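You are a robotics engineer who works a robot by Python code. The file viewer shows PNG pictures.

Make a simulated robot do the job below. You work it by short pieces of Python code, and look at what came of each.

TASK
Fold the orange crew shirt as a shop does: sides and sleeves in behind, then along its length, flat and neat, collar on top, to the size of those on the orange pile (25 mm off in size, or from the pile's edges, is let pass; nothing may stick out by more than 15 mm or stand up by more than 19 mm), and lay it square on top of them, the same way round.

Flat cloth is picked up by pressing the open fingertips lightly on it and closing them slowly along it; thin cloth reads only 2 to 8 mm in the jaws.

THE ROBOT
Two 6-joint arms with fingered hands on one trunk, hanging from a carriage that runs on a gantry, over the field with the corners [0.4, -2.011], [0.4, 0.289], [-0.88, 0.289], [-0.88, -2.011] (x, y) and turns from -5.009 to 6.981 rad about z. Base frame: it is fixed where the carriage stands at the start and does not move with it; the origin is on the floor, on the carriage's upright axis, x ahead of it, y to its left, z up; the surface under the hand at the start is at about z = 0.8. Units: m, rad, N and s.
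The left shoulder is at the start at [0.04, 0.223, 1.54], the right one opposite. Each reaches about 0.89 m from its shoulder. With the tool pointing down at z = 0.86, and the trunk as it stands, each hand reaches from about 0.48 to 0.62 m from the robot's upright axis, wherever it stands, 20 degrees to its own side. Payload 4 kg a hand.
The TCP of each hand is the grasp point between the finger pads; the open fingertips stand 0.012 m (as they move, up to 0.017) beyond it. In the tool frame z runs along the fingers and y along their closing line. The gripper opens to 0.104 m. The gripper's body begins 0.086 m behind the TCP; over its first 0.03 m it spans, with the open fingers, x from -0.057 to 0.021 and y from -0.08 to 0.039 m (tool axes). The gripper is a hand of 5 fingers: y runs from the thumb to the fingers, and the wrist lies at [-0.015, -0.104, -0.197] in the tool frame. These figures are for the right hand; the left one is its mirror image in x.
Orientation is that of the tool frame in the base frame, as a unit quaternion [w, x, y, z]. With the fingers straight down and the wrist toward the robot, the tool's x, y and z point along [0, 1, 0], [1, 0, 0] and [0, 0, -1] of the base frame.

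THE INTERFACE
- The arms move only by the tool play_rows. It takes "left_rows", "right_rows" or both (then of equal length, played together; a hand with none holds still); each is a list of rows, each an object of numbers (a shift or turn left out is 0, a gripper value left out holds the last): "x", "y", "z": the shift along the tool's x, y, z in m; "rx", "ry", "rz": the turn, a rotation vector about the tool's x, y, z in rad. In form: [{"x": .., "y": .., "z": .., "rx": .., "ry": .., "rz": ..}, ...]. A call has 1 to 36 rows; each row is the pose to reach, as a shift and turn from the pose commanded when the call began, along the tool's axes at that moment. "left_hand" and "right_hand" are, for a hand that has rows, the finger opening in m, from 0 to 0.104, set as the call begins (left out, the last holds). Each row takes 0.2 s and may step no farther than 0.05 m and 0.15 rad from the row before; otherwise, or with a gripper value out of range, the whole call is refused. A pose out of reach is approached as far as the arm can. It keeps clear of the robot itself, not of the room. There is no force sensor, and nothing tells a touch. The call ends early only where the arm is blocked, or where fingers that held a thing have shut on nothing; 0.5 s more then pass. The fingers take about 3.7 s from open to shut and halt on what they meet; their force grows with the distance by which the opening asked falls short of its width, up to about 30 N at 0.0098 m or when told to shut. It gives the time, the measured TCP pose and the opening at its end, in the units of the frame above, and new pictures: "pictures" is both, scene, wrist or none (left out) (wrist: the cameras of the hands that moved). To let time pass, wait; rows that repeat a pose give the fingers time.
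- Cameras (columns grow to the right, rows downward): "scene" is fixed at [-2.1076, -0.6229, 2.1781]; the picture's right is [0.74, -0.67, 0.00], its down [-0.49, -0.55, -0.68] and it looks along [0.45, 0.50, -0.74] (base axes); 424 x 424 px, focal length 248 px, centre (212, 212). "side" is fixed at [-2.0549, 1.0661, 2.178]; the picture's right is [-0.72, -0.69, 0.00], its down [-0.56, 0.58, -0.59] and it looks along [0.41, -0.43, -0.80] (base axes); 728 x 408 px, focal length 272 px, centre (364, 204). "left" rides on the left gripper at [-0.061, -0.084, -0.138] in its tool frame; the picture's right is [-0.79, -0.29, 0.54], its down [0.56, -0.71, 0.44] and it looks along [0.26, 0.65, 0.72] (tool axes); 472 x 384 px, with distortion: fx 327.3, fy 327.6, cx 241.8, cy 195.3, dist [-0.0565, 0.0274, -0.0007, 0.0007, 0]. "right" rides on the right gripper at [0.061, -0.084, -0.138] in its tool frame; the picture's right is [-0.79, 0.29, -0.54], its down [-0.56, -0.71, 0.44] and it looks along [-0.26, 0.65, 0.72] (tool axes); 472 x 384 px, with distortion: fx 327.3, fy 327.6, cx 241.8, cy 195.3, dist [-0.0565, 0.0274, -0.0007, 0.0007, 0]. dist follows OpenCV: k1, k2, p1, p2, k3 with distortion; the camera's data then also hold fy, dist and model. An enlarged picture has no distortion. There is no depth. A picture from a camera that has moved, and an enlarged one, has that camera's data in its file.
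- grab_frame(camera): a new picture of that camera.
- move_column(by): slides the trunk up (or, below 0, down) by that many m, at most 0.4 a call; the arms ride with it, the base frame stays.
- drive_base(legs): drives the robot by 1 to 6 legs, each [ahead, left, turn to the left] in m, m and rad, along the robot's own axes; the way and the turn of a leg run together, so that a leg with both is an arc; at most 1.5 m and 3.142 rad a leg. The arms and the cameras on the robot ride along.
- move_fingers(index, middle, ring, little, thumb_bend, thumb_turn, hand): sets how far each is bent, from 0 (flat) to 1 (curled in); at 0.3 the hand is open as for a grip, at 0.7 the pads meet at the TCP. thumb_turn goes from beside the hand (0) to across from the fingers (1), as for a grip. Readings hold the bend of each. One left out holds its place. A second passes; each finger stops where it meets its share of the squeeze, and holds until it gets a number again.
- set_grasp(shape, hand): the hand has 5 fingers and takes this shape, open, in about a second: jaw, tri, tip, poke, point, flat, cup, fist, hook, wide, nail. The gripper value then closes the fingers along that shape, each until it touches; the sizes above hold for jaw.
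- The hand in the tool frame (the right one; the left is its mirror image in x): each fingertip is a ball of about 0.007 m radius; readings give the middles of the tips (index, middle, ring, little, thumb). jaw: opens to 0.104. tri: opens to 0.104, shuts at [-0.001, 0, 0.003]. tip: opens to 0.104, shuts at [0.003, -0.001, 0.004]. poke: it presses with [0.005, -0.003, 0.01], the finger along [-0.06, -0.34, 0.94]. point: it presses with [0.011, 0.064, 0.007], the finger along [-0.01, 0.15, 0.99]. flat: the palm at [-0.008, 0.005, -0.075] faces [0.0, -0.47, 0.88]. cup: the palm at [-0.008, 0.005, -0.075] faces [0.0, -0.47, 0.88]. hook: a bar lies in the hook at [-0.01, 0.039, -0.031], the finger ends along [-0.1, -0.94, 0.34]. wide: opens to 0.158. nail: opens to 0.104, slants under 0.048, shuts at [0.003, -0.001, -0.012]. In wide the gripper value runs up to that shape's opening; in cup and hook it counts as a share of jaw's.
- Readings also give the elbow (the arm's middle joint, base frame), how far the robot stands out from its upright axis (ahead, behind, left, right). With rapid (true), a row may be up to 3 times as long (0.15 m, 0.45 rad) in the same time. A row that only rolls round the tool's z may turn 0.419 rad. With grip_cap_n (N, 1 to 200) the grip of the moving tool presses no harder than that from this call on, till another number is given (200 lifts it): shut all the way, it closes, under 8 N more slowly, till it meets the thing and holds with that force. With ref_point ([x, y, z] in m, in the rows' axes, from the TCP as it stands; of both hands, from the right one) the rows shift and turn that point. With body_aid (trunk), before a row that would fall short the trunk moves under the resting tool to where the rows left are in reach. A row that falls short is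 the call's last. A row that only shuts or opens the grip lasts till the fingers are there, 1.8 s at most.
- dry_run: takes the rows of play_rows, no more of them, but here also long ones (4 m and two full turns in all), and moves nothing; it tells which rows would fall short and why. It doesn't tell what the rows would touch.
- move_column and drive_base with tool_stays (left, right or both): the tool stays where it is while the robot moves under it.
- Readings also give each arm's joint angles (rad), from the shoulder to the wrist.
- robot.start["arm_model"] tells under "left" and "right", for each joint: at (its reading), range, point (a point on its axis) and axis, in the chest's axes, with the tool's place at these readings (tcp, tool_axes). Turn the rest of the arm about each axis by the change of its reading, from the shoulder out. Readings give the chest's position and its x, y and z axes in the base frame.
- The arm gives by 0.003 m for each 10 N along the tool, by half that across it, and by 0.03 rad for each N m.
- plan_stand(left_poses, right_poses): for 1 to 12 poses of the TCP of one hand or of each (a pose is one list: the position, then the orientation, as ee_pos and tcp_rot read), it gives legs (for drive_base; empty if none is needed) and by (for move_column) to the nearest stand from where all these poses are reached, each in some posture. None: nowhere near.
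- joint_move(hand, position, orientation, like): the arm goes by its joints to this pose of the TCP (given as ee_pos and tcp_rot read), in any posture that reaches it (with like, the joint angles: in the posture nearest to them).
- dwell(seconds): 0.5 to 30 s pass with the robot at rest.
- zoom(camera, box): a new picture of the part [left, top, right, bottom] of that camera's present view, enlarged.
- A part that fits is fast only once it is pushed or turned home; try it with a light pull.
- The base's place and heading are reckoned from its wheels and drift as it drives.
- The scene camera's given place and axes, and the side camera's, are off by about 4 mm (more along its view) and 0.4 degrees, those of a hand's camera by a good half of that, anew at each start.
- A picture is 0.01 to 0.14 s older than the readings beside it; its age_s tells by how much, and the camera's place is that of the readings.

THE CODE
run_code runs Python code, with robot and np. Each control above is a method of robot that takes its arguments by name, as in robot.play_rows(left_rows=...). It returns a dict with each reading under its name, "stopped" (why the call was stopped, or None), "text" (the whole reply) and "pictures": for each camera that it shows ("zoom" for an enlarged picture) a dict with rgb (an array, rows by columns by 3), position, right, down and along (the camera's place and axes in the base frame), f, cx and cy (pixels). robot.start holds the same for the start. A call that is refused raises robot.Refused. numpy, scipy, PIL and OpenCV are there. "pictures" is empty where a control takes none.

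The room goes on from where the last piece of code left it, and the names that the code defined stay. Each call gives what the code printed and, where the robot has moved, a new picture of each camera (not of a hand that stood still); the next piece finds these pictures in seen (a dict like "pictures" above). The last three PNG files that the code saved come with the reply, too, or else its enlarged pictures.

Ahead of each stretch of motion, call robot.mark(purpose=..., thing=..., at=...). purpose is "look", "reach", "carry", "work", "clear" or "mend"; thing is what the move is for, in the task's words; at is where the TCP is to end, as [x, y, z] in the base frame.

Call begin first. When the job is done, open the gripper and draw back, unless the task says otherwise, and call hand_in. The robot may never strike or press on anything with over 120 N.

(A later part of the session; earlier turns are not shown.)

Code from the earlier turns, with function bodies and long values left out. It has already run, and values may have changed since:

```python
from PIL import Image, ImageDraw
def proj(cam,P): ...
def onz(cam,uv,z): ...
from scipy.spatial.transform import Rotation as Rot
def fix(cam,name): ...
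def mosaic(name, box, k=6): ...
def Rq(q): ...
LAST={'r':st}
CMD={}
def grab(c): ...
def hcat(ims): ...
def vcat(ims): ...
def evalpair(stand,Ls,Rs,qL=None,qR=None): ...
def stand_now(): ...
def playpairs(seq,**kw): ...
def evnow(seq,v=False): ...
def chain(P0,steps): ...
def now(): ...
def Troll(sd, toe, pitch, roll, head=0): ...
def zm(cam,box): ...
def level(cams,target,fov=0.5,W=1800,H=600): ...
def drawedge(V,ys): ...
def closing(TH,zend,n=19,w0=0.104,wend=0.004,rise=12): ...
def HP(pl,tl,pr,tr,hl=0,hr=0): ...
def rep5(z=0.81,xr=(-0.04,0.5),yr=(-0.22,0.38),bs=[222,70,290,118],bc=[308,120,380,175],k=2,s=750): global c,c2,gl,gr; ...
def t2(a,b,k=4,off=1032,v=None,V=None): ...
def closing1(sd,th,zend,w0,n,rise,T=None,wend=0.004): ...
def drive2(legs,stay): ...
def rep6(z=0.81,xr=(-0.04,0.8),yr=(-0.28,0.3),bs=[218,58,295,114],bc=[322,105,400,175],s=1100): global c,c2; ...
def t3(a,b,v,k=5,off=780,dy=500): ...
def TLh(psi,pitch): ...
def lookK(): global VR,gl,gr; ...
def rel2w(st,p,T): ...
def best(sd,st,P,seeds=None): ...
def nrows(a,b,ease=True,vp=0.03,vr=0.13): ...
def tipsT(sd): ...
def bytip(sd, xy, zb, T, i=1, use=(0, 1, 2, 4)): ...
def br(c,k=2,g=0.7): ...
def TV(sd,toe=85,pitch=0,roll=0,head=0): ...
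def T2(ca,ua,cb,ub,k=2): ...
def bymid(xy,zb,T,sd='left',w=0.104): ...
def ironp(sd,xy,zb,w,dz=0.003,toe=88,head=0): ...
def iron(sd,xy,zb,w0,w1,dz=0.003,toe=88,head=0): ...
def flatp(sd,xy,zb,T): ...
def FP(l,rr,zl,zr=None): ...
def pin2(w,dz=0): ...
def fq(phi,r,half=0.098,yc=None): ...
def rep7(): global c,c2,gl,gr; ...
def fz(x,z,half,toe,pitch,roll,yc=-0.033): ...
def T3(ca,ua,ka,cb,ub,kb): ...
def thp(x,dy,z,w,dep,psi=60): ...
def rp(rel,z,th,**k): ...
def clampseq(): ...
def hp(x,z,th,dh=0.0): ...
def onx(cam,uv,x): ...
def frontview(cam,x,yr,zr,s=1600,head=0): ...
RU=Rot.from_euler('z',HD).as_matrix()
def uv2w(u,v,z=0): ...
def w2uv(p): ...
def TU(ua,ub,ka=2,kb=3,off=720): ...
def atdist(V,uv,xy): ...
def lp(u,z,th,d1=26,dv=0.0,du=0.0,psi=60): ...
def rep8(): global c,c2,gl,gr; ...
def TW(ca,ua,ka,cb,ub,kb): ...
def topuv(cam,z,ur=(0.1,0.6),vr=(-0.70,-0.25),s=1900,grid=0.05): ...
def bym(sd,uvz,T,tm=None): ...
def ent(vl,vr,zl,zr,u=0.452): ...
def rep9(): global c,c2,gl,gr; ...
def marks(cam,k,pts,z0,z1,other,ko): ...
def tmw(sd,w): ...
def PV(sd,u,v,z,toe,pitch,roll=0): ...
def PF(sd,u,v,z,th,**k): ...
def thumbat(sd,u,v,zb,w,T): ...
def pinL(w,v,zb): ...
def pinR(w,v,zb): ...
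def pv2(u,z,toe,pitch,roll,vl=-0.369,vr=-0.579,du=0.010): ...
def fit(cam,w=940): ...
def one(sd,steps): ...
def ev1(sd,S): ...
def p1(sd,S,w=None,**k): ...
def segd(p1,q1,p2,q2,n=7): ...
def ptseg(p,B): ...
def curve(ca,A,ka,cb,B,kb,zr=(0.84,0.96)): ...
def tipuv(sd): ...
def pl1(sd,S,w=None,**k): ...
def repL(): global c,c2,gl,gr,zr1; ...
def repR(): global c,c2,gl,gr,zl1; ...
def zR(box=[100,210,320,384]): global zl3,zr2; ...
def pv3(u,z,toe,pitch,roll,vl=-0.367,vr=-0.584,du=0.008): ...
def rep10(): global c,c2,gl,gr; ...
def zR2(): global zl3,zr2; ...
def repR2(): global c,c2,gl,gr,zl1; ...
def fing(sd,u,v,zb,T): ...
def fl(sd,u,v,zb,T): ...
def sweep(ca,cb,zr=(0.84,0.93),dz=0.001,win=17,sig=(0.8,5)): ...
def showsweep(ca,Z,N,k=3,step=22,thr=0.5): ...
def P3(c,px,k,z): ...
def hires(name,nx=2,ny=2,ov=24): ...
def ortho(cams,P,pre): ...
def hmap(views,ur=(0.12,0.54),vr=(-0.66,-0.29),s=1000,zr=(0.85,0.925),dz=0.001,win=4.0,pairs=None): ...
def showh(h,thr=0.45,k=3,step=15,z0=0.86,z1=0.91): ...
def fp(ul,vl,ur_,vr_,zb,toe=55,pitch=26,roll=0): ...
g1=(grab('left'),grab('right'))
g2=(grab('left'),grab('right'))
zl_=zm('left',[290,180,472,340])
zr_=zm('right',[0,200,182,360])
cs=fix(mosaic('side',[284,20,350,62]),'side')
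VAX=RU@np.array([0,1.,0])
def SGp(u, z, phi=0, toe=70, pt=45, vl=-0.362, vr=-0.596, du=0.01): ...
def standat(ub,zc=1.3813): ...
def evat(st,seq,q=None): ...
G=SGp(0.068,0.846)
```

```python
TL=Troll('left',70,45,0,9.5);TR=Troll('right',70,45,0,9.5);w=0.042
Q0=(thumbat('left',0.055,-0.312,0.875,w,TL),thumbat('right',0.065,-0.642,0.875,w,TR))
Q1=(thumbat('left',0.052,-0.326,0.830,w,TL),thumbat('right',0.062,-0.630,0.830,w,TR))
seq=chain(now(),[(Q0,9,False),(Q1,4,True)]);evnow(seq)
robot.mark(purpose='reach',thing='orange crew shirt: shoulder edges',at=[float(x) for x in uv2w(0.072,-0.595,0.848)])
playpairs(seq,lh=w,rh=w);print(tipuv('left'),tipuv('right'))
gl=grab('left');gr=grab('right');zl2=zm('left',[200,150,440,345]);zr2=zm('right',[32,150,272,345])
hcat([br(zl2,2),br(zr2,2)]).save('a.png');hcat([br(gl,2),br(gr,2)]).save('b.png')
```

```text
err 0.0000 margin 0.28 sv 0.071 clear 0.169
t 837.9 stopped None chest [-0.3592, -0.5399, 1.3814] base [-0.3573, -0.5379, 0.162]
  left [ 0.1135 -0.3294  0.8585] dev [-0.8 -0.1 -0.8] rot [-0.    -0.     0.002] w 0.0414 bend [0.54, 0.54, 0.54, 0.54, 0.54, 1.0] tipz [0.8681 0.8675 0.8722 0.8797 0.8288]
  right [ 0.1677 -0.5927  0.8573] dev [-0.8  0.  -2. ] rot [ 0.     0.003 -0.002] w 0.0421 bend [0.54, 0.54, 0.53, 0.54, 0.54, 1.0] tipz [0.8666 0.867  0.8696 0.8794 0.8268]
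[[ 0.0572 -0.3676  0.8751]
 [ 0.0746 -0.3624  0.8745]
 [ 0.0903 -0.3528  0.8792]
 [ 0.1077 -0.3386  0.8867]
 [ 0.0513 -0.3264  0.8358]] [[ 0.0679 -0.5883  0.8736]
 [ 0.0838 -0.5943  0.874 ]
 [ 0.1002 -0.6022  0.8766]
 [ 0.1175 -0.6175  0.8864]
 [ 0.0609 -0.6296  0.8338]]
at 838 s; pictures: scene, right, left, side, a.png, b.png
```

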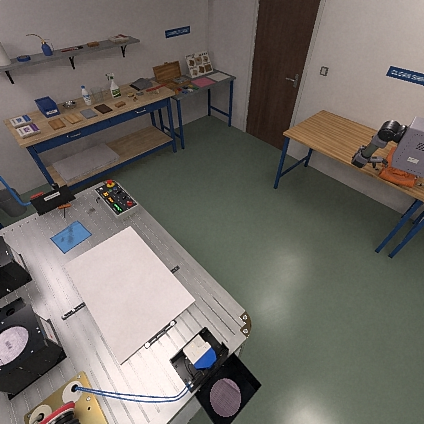

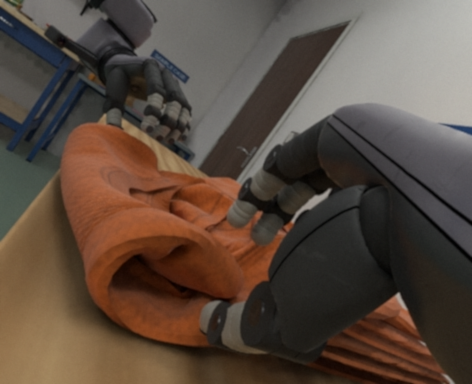

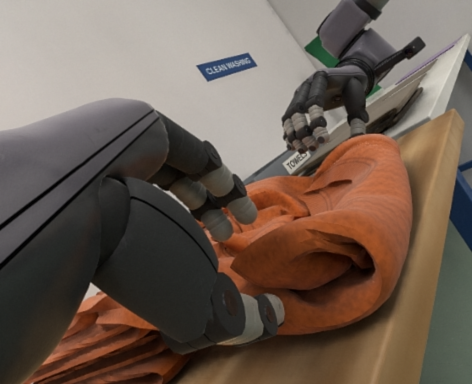

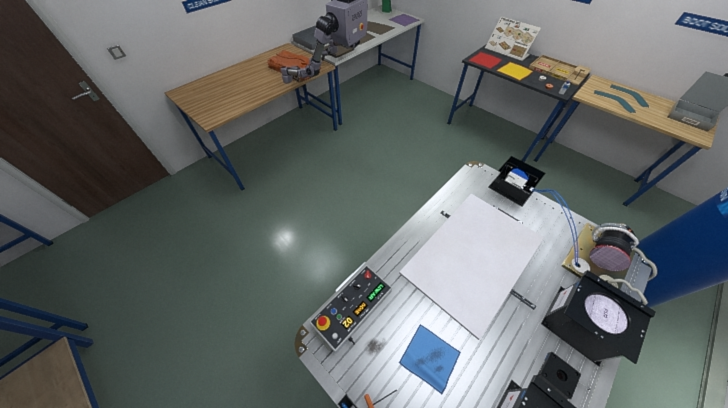

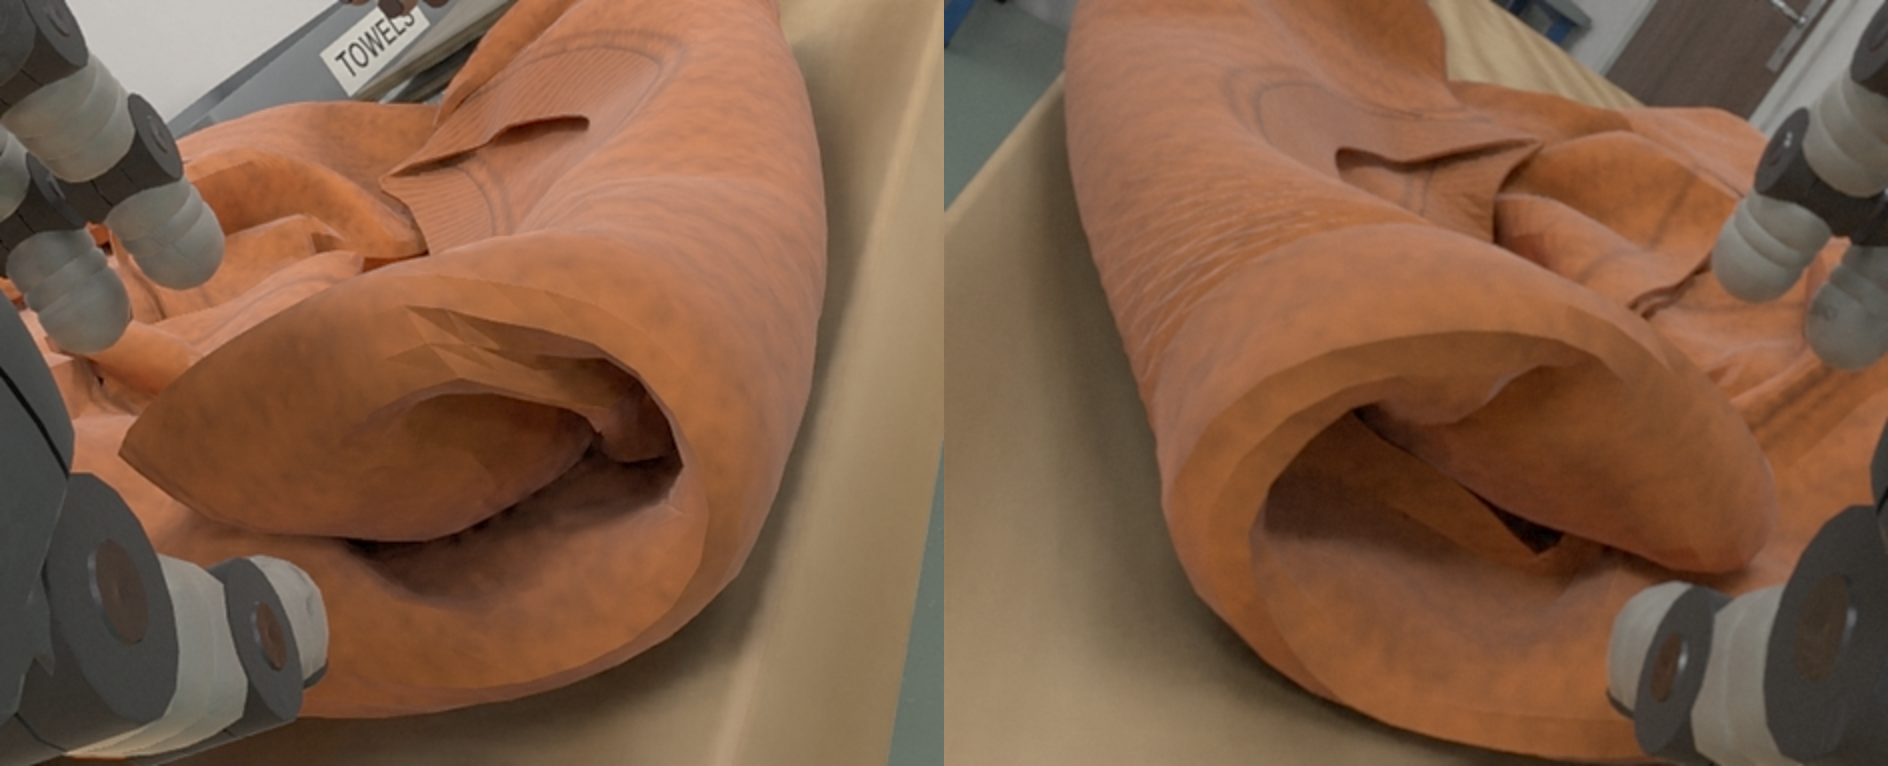

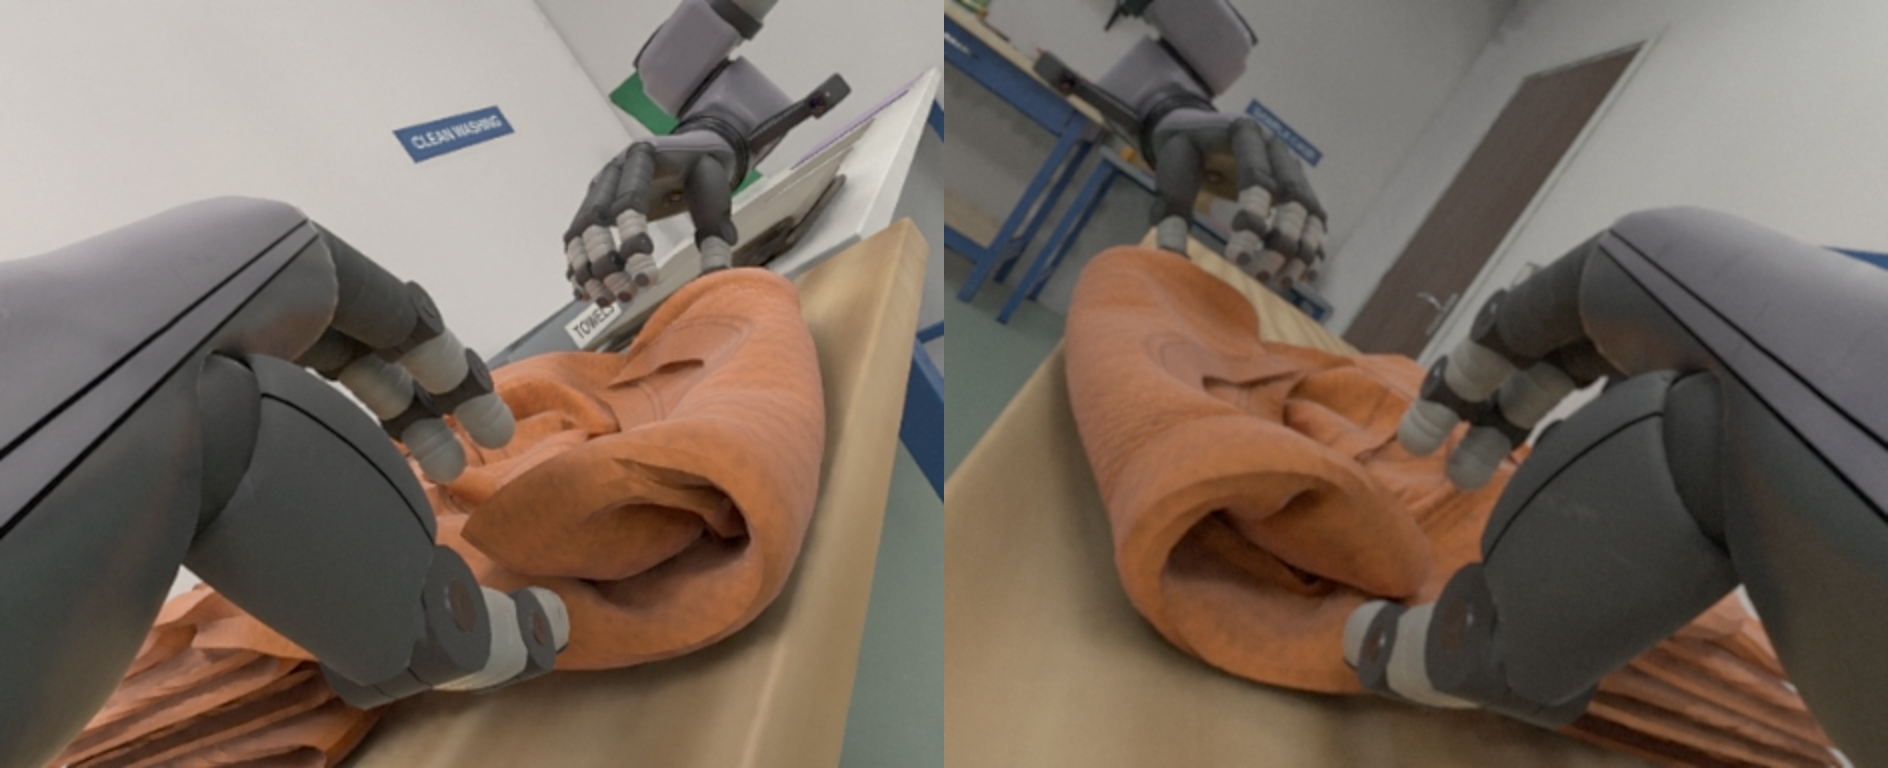

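```python
o=944
print('left lower rim');curve(zl2,[(150,490),(200,520),(270,535),(350,540),(430,540),(500,510)],2,zl_,[(290,435),(330,465),(390,484),(450,478),(520,460),(570,440),(620,410),(680,385),(735,360)],2,zr=(0.80,0.87))
print('right lower rim');curve(zr2,[(1760-o,550),(1720-o,572),(1660-o,562),(1580-o,540),(1500-o,508)],2,zr_,[(1668-o,445),(1640-o,490),(1600-o,515),(1560-o,520),(1510-o,500),(1460-o,470),(1420-o,440),(1360-o,410),(1310-o,372)],2,zr=(0.80,0.87))
print(TW(zl2,(120,455),2,zl_,(330,460),2))
def ov(cam,k,pts,cols):
    im=br(cam,k);D=ImageDraw.Draw(im)
    for p,c_ in zip(pts,cols):
        uv,dep=proj(cam,uv2w(*p));r_=0.008/dep*cam['f']*k;x,y=np.array(uv)*k;D.ellipse([x-r_,y-r_,x+r_,y+r_],outline=c_);D.text((x,y),'%.3f %.3f %.3f'%tuple(p),fill=c_)
    return im
PLs=[(0.052,-0.362,0.829),(0.062,-0.355,0.833),(0.062,-0.39,0.868)];PRs=[(0.064,-0.596,0.829),(0.074,-0.60,0.831),(0.072,-0.57,0.868)];cols=[(0,255,255),(0,255,0),(255,255,0)]
vcat([hcat([ov(zl2,2,PLs,cols),ov(zr2,2,PRs,cols)]),hcat([ov(zl_,2,PLs,cols),ov(zr_,2,PRs,cols)])]).save('a.png')
```

```text
left lower rim
(150, 490) [ 0.0886 -0.3646  0.8465] 13.1
(200, 520) [ 0.0907 -0.3722  0.8355] 4.6
(270, 535) [ 0.073  -0.3639  0.832 ] 0.1
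(350, 540) [ 0.0616 -0.3649  0.826 ] 1.2
(430, 540) [ 0.0512 -0.3671  0.8205] 1.4
(500, 510) [ 0.039  -0.3683  0.8205] 1.6
right lower rim
(816, 550) [ 0.1002 -0.5952  0.836 ] 0.0
(776, 572) [ 0.096  -0.5951  0.83  ] 1.6
(716, 562) [ 0.0862 -0.5932  0.827 ] 0.3
(636, 540) [ 0.0735 -0.5896  0.824 ] 2.1
(556, 508) [ 0.0597 -0.587   0.823 ] 1.0
(array([ 0.0866, -0.363 ,  0.8548]), array([0.0009, 0.0009]))
at 838 s; pictures: a.png
```

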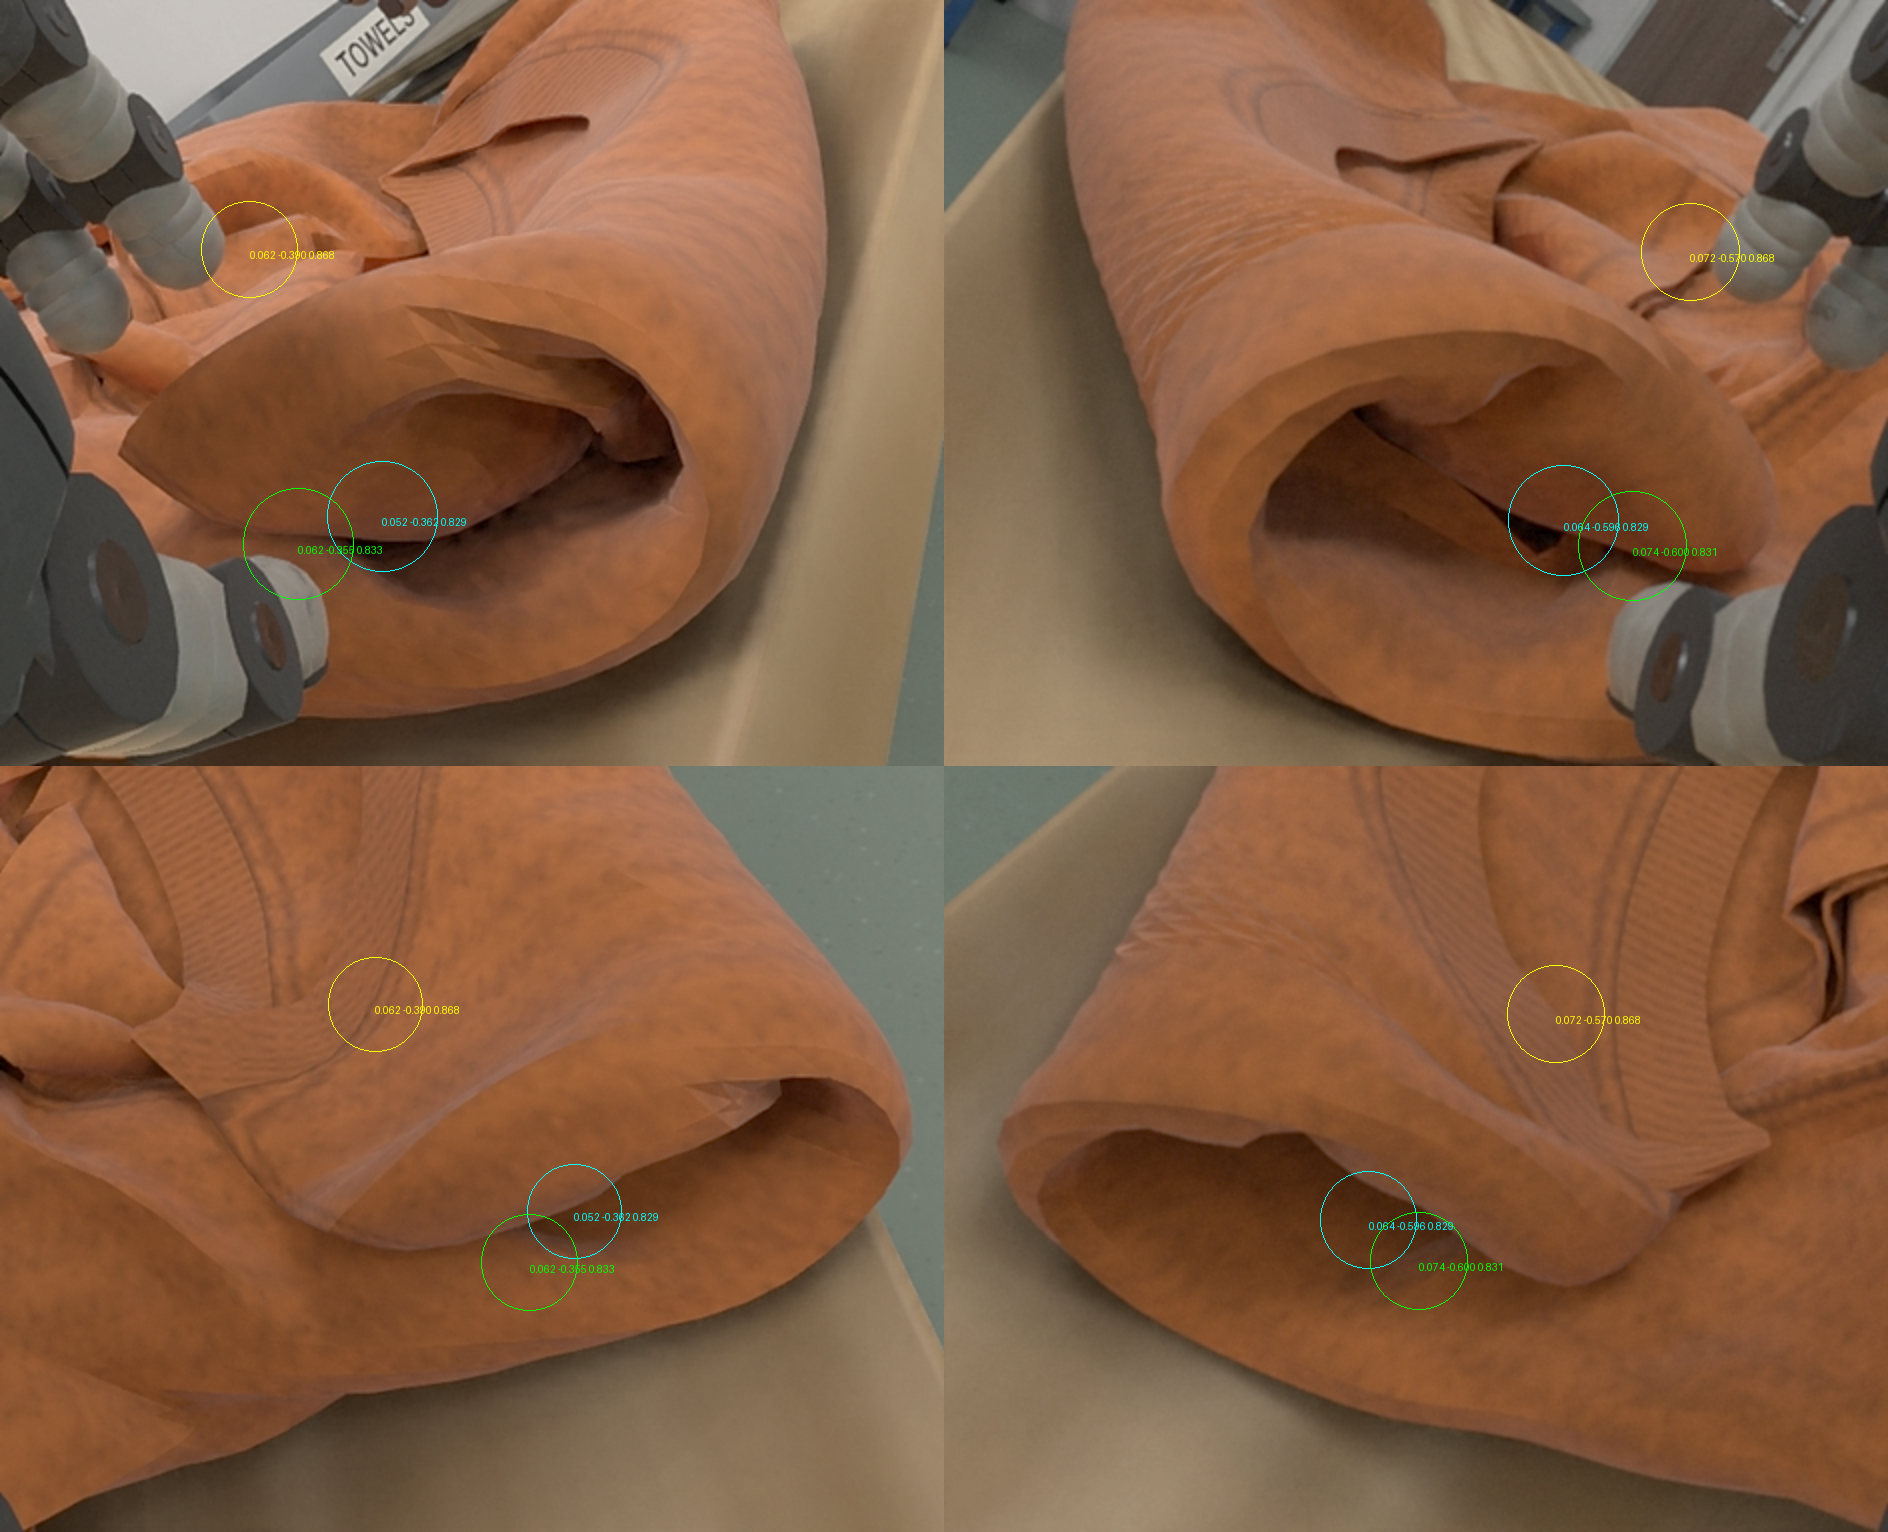

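```python
TL=Troll('left',70,48,0,9.5);TR=Troll('right',70,48,0,9.5)
Q2=(thumbat('left',0.056,-0.366,0.8285,w,TL),thumbat('right',0.068,-0.589,0.8280,w,TR))
seq=chain(now(),[(Q2,5,True)]);evnow(seq);playpairs(seq);print(tipuv('left'),tipuv('right'))
zl3=zm('left',[200,150,440,345]);zr3=zm('right',[32,150,272,345])
hcat([br(zl3,2),br(zr3,2)]).save('a.png')
```

```text
err 0.0001 margin 0.34 sv 0.066 clear 0.108
t 839.4 stopped None chest [-0.3593, -0.54, 1.3814] base [-0.3573, -0.5379, 0.162]
  left [ 0.124  -0.3671  0.858 ] dev [-0.3 -0.1 -0.7] rot [-0.004 -0.001  0.003] w 0.0414 bend [0.54, 0.54, 0.54, 0.54, 0.54, 1.0] tipz [0.8689 0.8683 0.8727 0.8798 0.8273]
  right [ 0.167  -0.553   0.8559] dev [-0.5 -0.6 -2.3] rot [-0.     0.002 -0.002] w 0.0421 bend [0.54, 0.54, 0.53, 0.54, 0.54, 1.0] tipz [0.8664 0.8668 0.8693 0.8786 0.8245]
[[ 0.0611 -0.4056  0.8759]
 [ 0.0784 -0.4004  0.8753]
 [ 0.0941 -0.3906  0.8797]
 [ 0.1113 -0.3759  0.8868]
 [ 0.0558 -0.3666  0.8343]] [[ 0.0734 -0.5499  0.8734]
 [ 0.0893 -0.5559  0.8738]
 [ 0.1057 -0.5639  0.8763]
 [ 0.1228 -0.5797  0.8856]
 [ 0.0673 -0.5891  0.8315]]
at 839 s; pictures: scene, right, left, side, a.png
```

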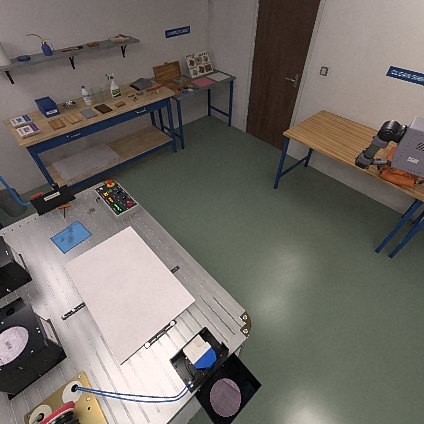

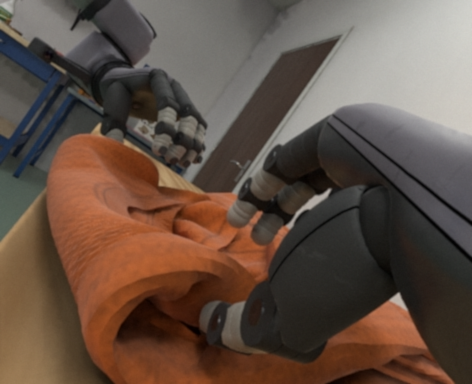

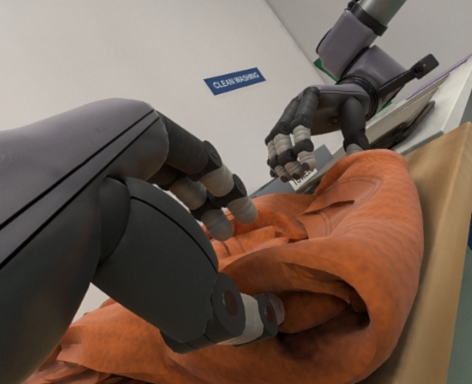

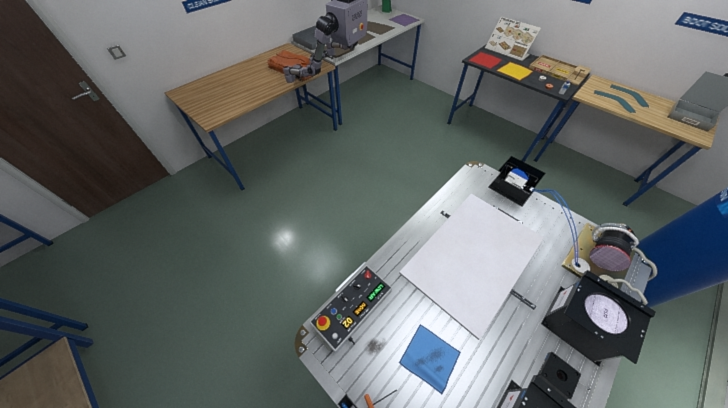

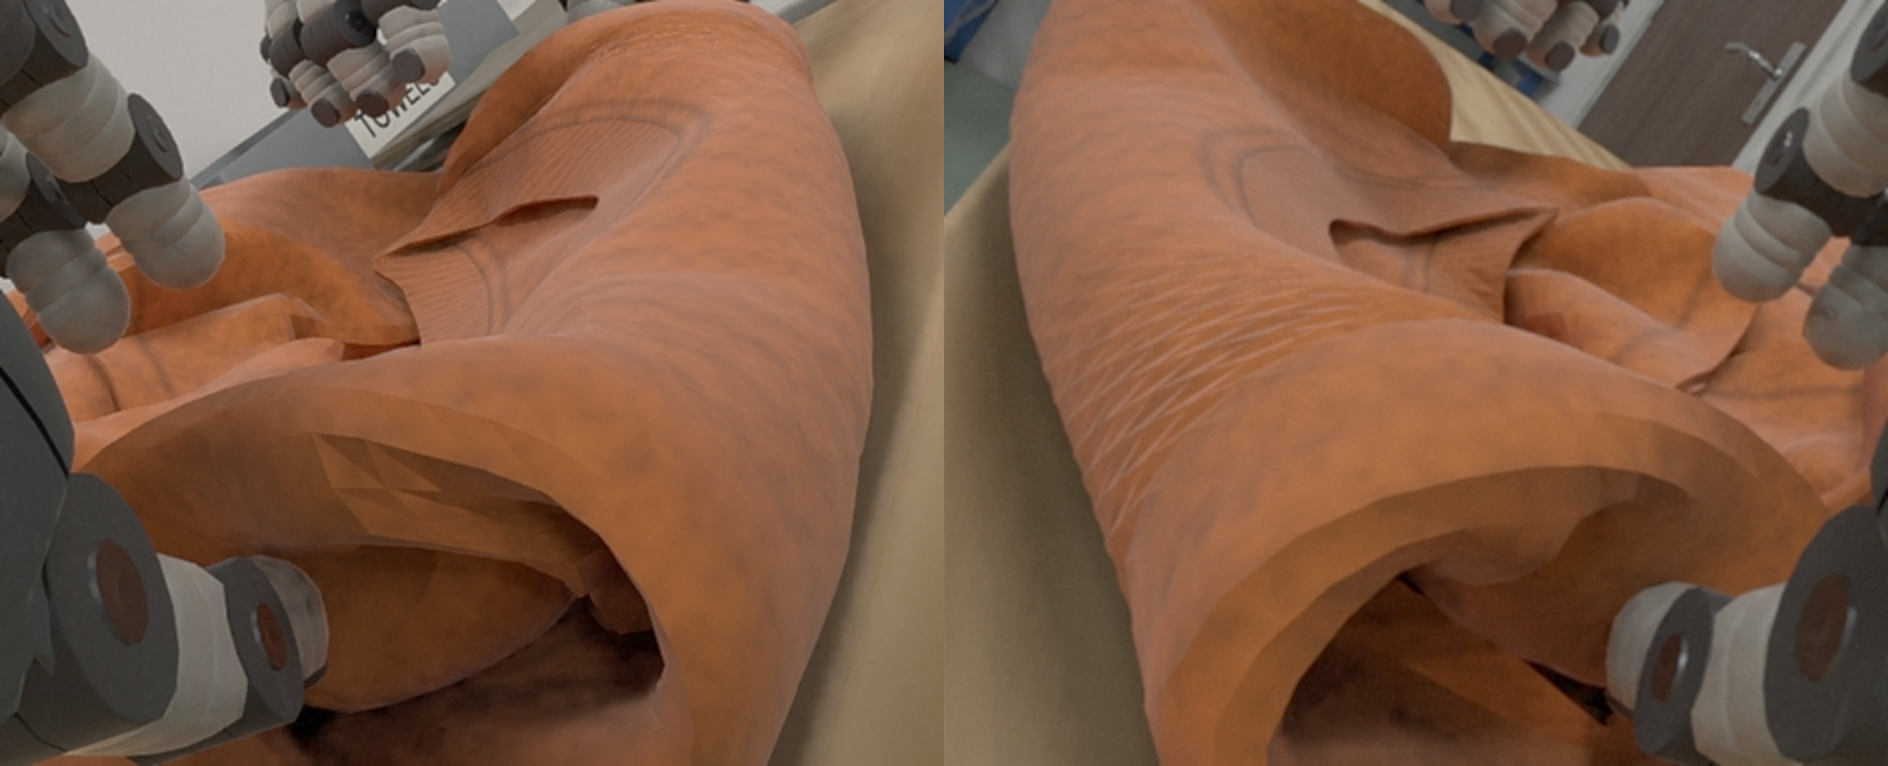

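```python
ws=[0.037,0.0315,0.026,0.020,0.0145,0.009,0.0035,0,0,0]
seq=[]
for w_ in ws:
    s_=1-w_/0.042
    seq.append((thumbat('left',0.056+0.002*s_,-0.366+0.001*s_,0.8285+0.010*s_,w_,TL),thumbat('right',0.068+0.002*s_,-0.589-0.005*s_,0.828+0.011*s_,w_,TR)))
evnow(seq);playpairs(seq,lh=0.0,rh=0.0);print(tipuv('left'),tipuv('right'))
zl3=zm('left',[180,130,420,325]);zr3=zm('right',[52,130,292,325])
hcat([br(zl3,2),br(zr3,2)]).save('a.png');print(w2uv(CMD['left'][0]),w2uv(CMD['right'][0]))
```

```text
err 0.0000 margin 0.34 sv 0.062 clear 0.112
t 841.6 stopped None chest [-0.3592, -0.5399, 1.3813] base [-0.3573, -0.5379, 0.162]
  left [ 0.1187 -0.3534  0.8524] dev [-0.5  0.1 -0.7] rot [-0.003 -0.001  0.001] w 0.0 bend [0.69, 0.71, 0.72, 0.72, 0.69, 1.0] tipz [0.8446 0.8453 0.8453 0.8538 0.834 ]
  right [ 0.1677 -0.5707  0.8521] dev [-0.   0.2 -1.5] rot [-0.     0.002 -0.002] w 0.0 bend [0.68, 0.7, 0.72, 0.72, 0.7, 1.0] tipz [0.8459 0.8446 0.8448 0.8541 0.8346]
[[ 0.0559 -0.3766  0.8516]
 [ 0.0699 -0.3697  0.8523]
 [ 0.0824 -0.3596  0.8523]
 [ 0.0964 -0.3454  0.8608]
 [ 0.0571 -0.3639  0.841 ]] [[ 0.0676 -0.5817  0.8529]
 [ 0.0826 -0.5876  0.8516]
 [ 0.0955 -0.5993  0.8518]
 [ 0.109  -0.6126  0.8611]
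 [ 0.0703 -0.5941  0.8416]]
[ 0.0592 -0.3683  0.8531] [ 0.0712 -0.5907  0.8536]
at 842 s; pictures: scene, right, left, side, a.png
```

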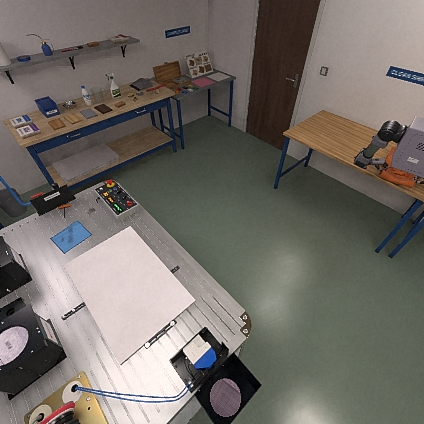

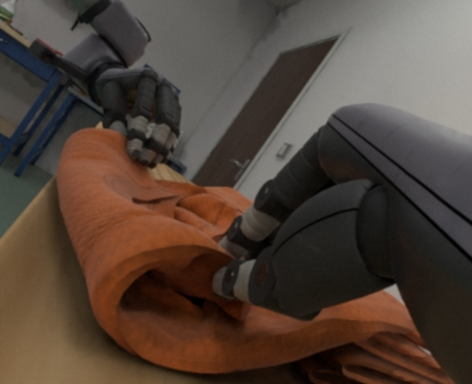

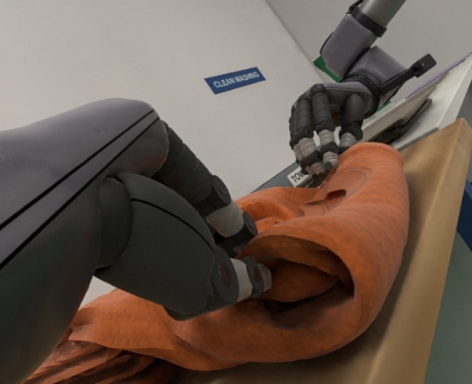

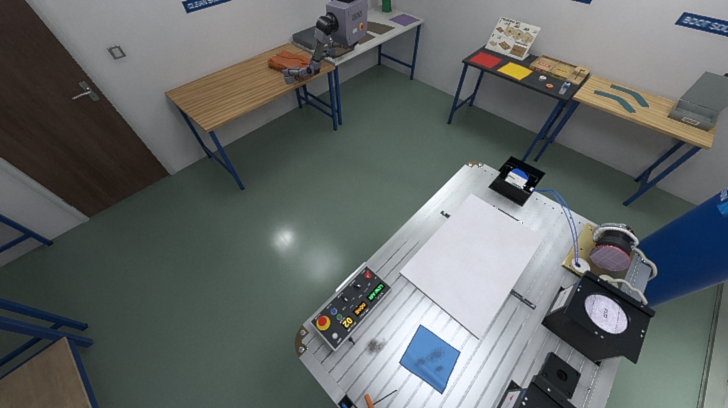

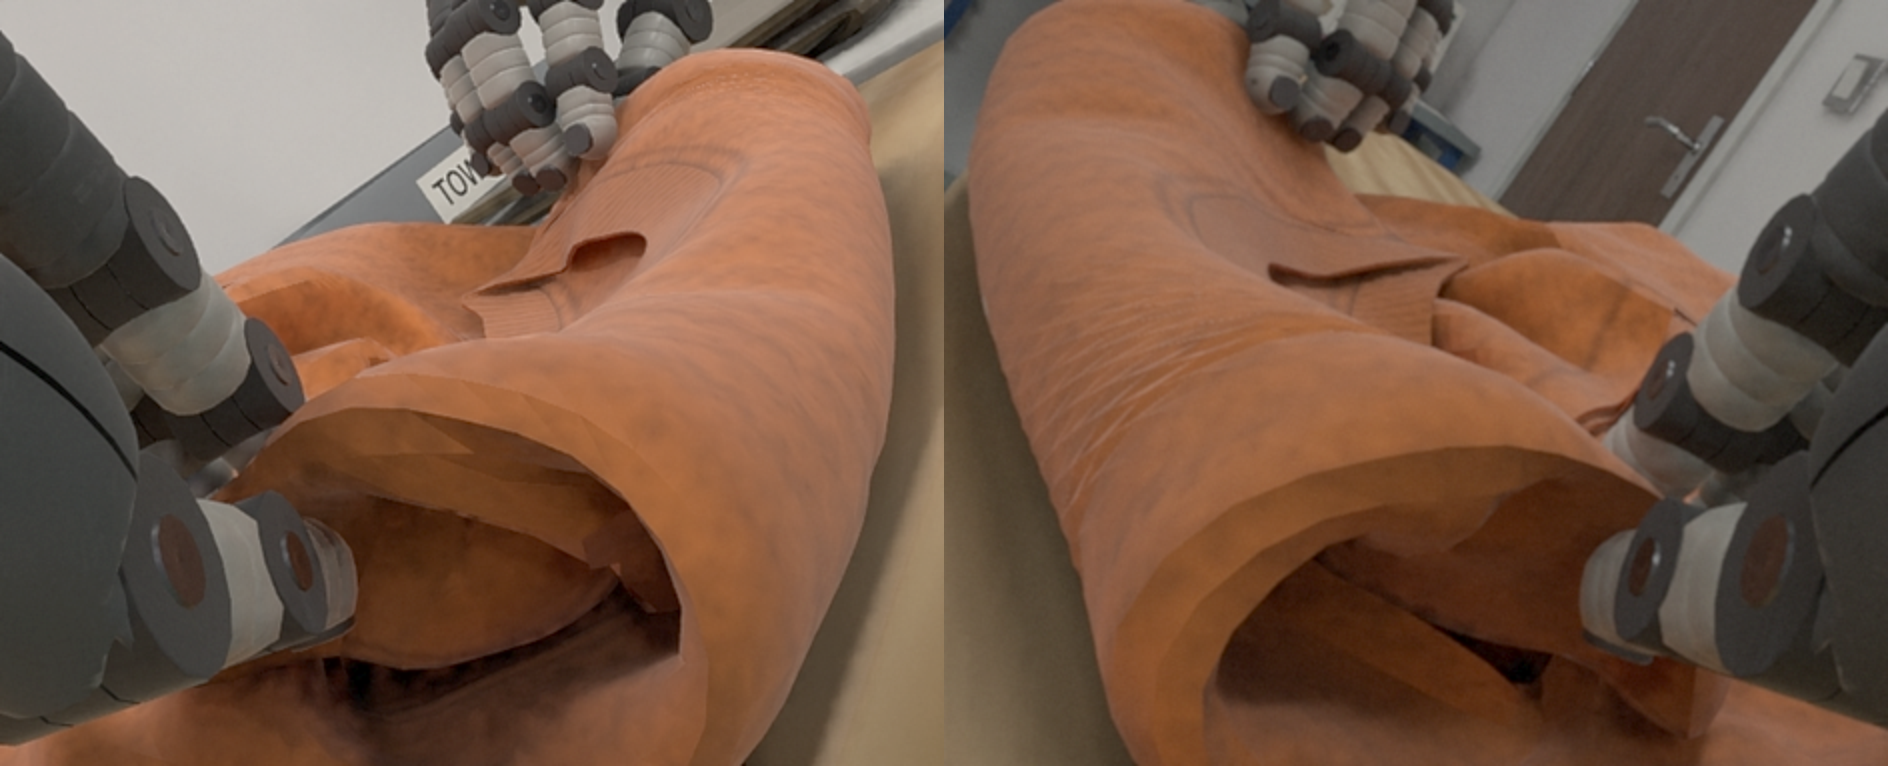

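```python
def SGp(u,z,phi=0,toe=70,pt=48,vl=-0.360,vr=-0.596,du=0.010):
    Rv=Rot.from_rotvec(-np.radians(phi)*VAX).as_matrix()
    return ((uv2w(u,vl,z),Rv@Troll('left',toe,pt,0,9.5)),(uv2w(u+du,vr,z),Rv@Troll('right',toe,pt,0,9.5)))
A1=SGp(0.052,0.915,15,vl=-0.362,vr=-0.595)
seq=chain(now(),[(A1,5,True)]);evnow(seq)
robot.mark(purpose='work',thing='orange crew shirt: fold along its length, collar on top',at=[float(x) for x in uv2w(0.49,-0.595,0.895)])
playpairs(seq);rep10()
```

```text
err 0.0000 margin 0.37 sv 0.068 clear 0.142
t 843.2 stopped None chest [-0.3591, -0.5398, 1.3813] base [-0.3573, -0.5379, 0.162]
  left [ 0.111  -0.3483  0.9143] dev [-0.   0.2 -0.7] rot [-0.001 -0.001  0.003] w 0.0 bend [0.69, 0.71, 0.72, 0.72, 0.69, 1.0] tipz [0.9057 0.9101 0.9134 0.9252 0.8958]
  right [ 0.1591 -0.5765  0.9132] dev [-0.3  0.1 -1.8] rot [ 0.005 -0.001 -0.003] w 0.0 bend [0.69, 0.7, 0.72, 0.72, 0.7, 1.0] tipz [0.9061 0.9087 0.9122 0.9247 0.8959]
at 843 s; pictures: scene, right, left, side, a.png, b.png
```

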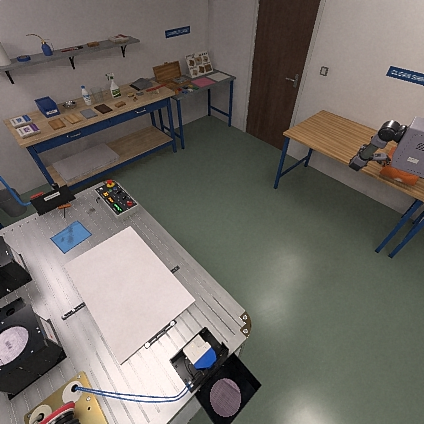

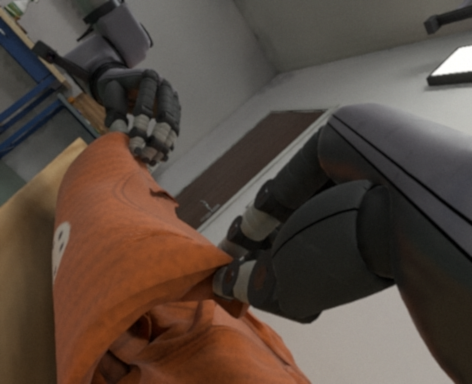

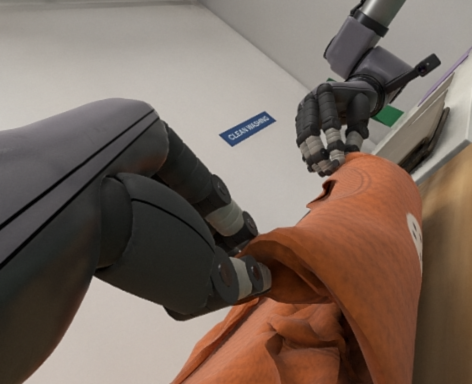

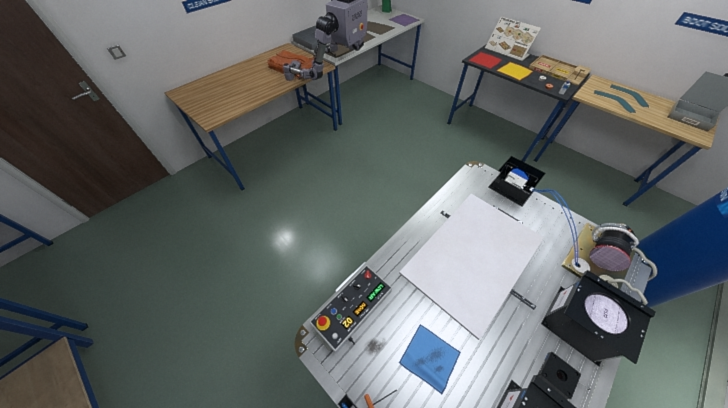

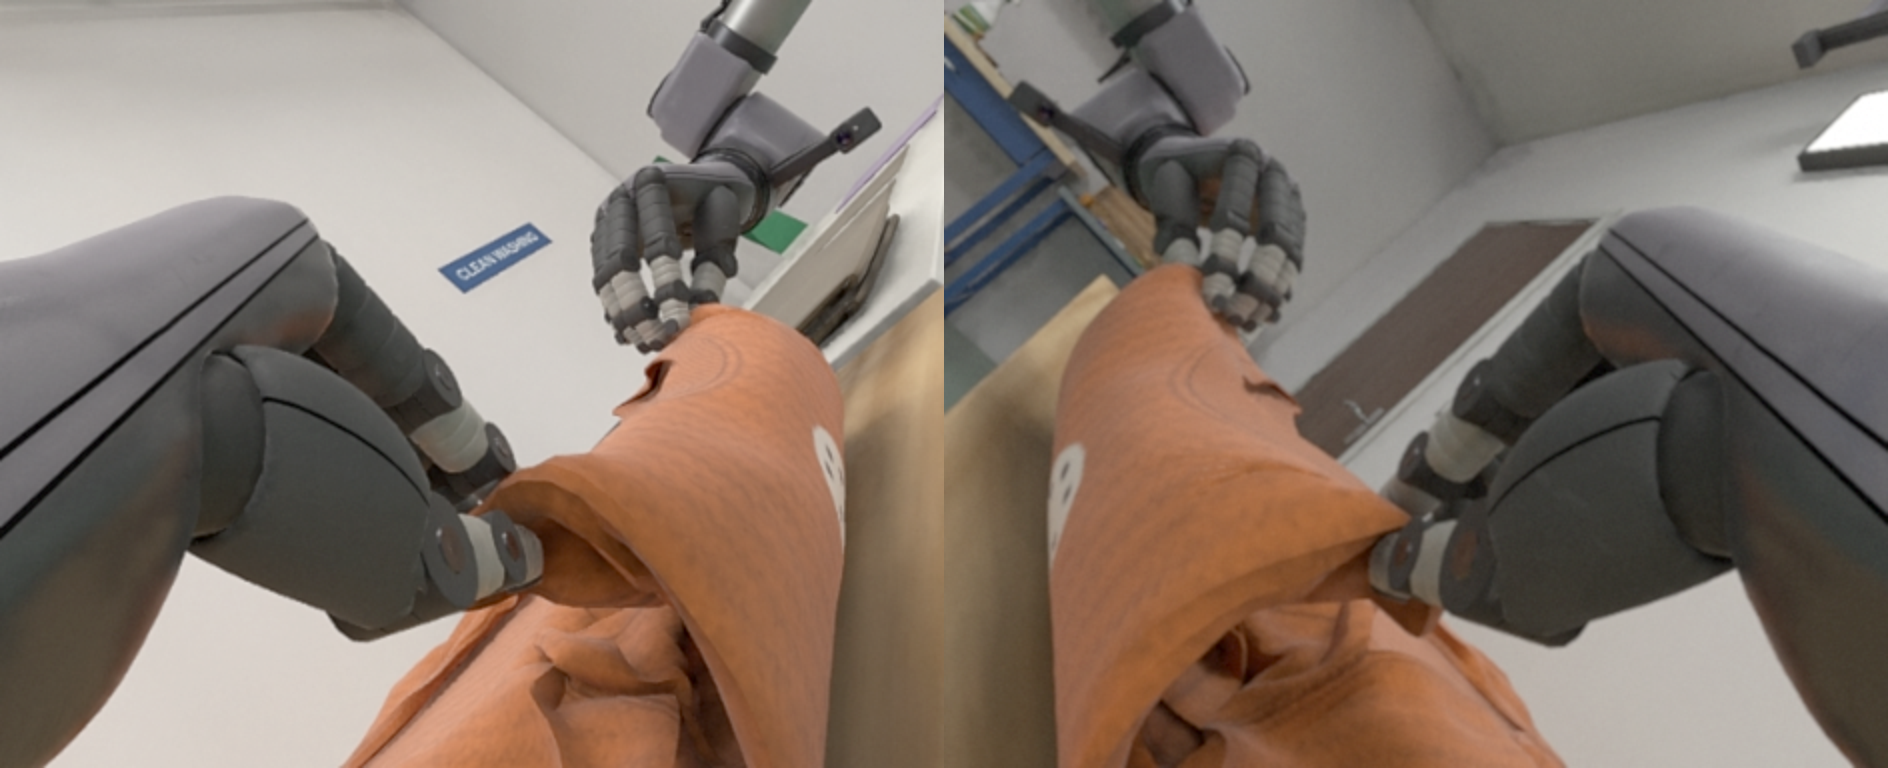

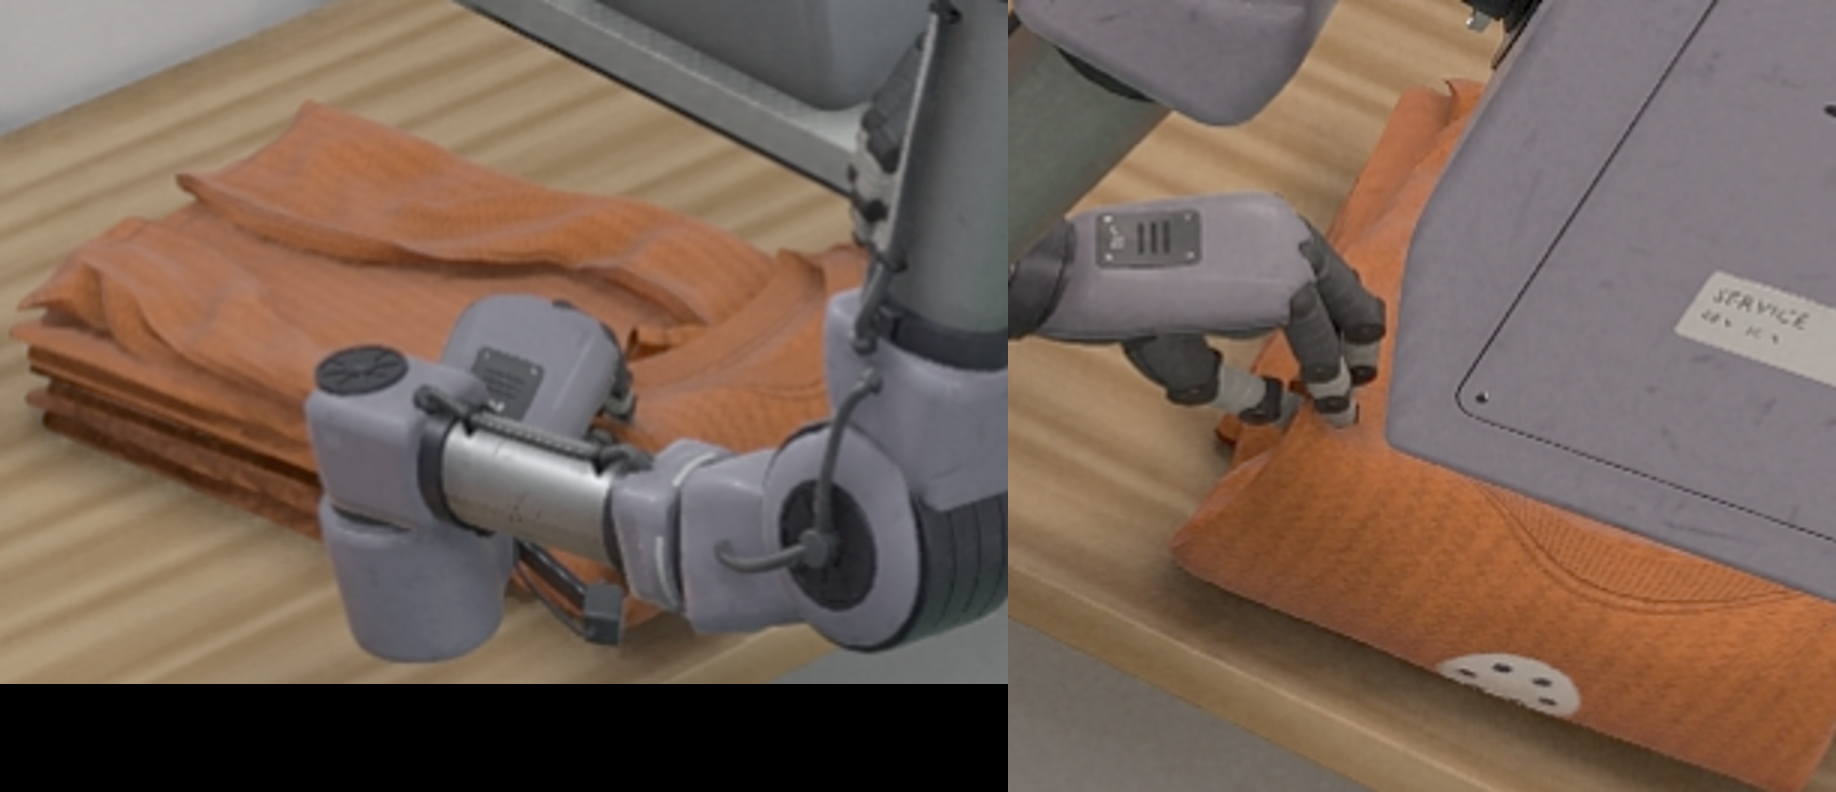

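```python
A2=SGp(0.058,1.01,38,vl=-0.360,vr=-0.596);A3=SGp(0.105,1.10,50,vl=-0.359,vr=-0.596)
seq=chain(now(),[(A2,6,False),(A3,7,True)]);evnow(seq)
playpairs(seq)
gl=grab('left');gr=grab('right');hcat([br(gl),br(gr)]).save('a.png')
c=fix(mosaic('side',[262,26,322,80]),'side');c2=fix(mosaic('scene',[372,128,424,186]),'scene');hcat([br(c,2),br(c2,2)]).save('b.png')
```

```text
err 0.0001 margin 0.43 sv 0.093 clear 0.152
t 846.4 stopped None chest [-0.3594, -0.5399, 1.3813] base [-0.3573, -0.5379, 0.162]
  left [ 0.162  -0.3369  1.0996] dev [-0.8 -0.2 -0.4] rot [-0.004 -0.001  0.002] w 0.0 bend [0.69, 0.71, 0.72, 0.72, 0.69, 1.0] tipz [1.0899 1.1019 1.1107 1.1269 1.0851]
  right [ 0.2115 -0.5692  1.0978] dev [-0.3 -0.4 -2.2] rot [ 0.005 -0.001 -0.002] w 0.0 bend [0.68, 0.7, 0.72, 0.72, 0.7, 1.0] tipz [1.0886 1.0992 1.1092 1.1256 1.0834]
at 847 s; pictures: scene, right, left, side, a.png, b.png
```

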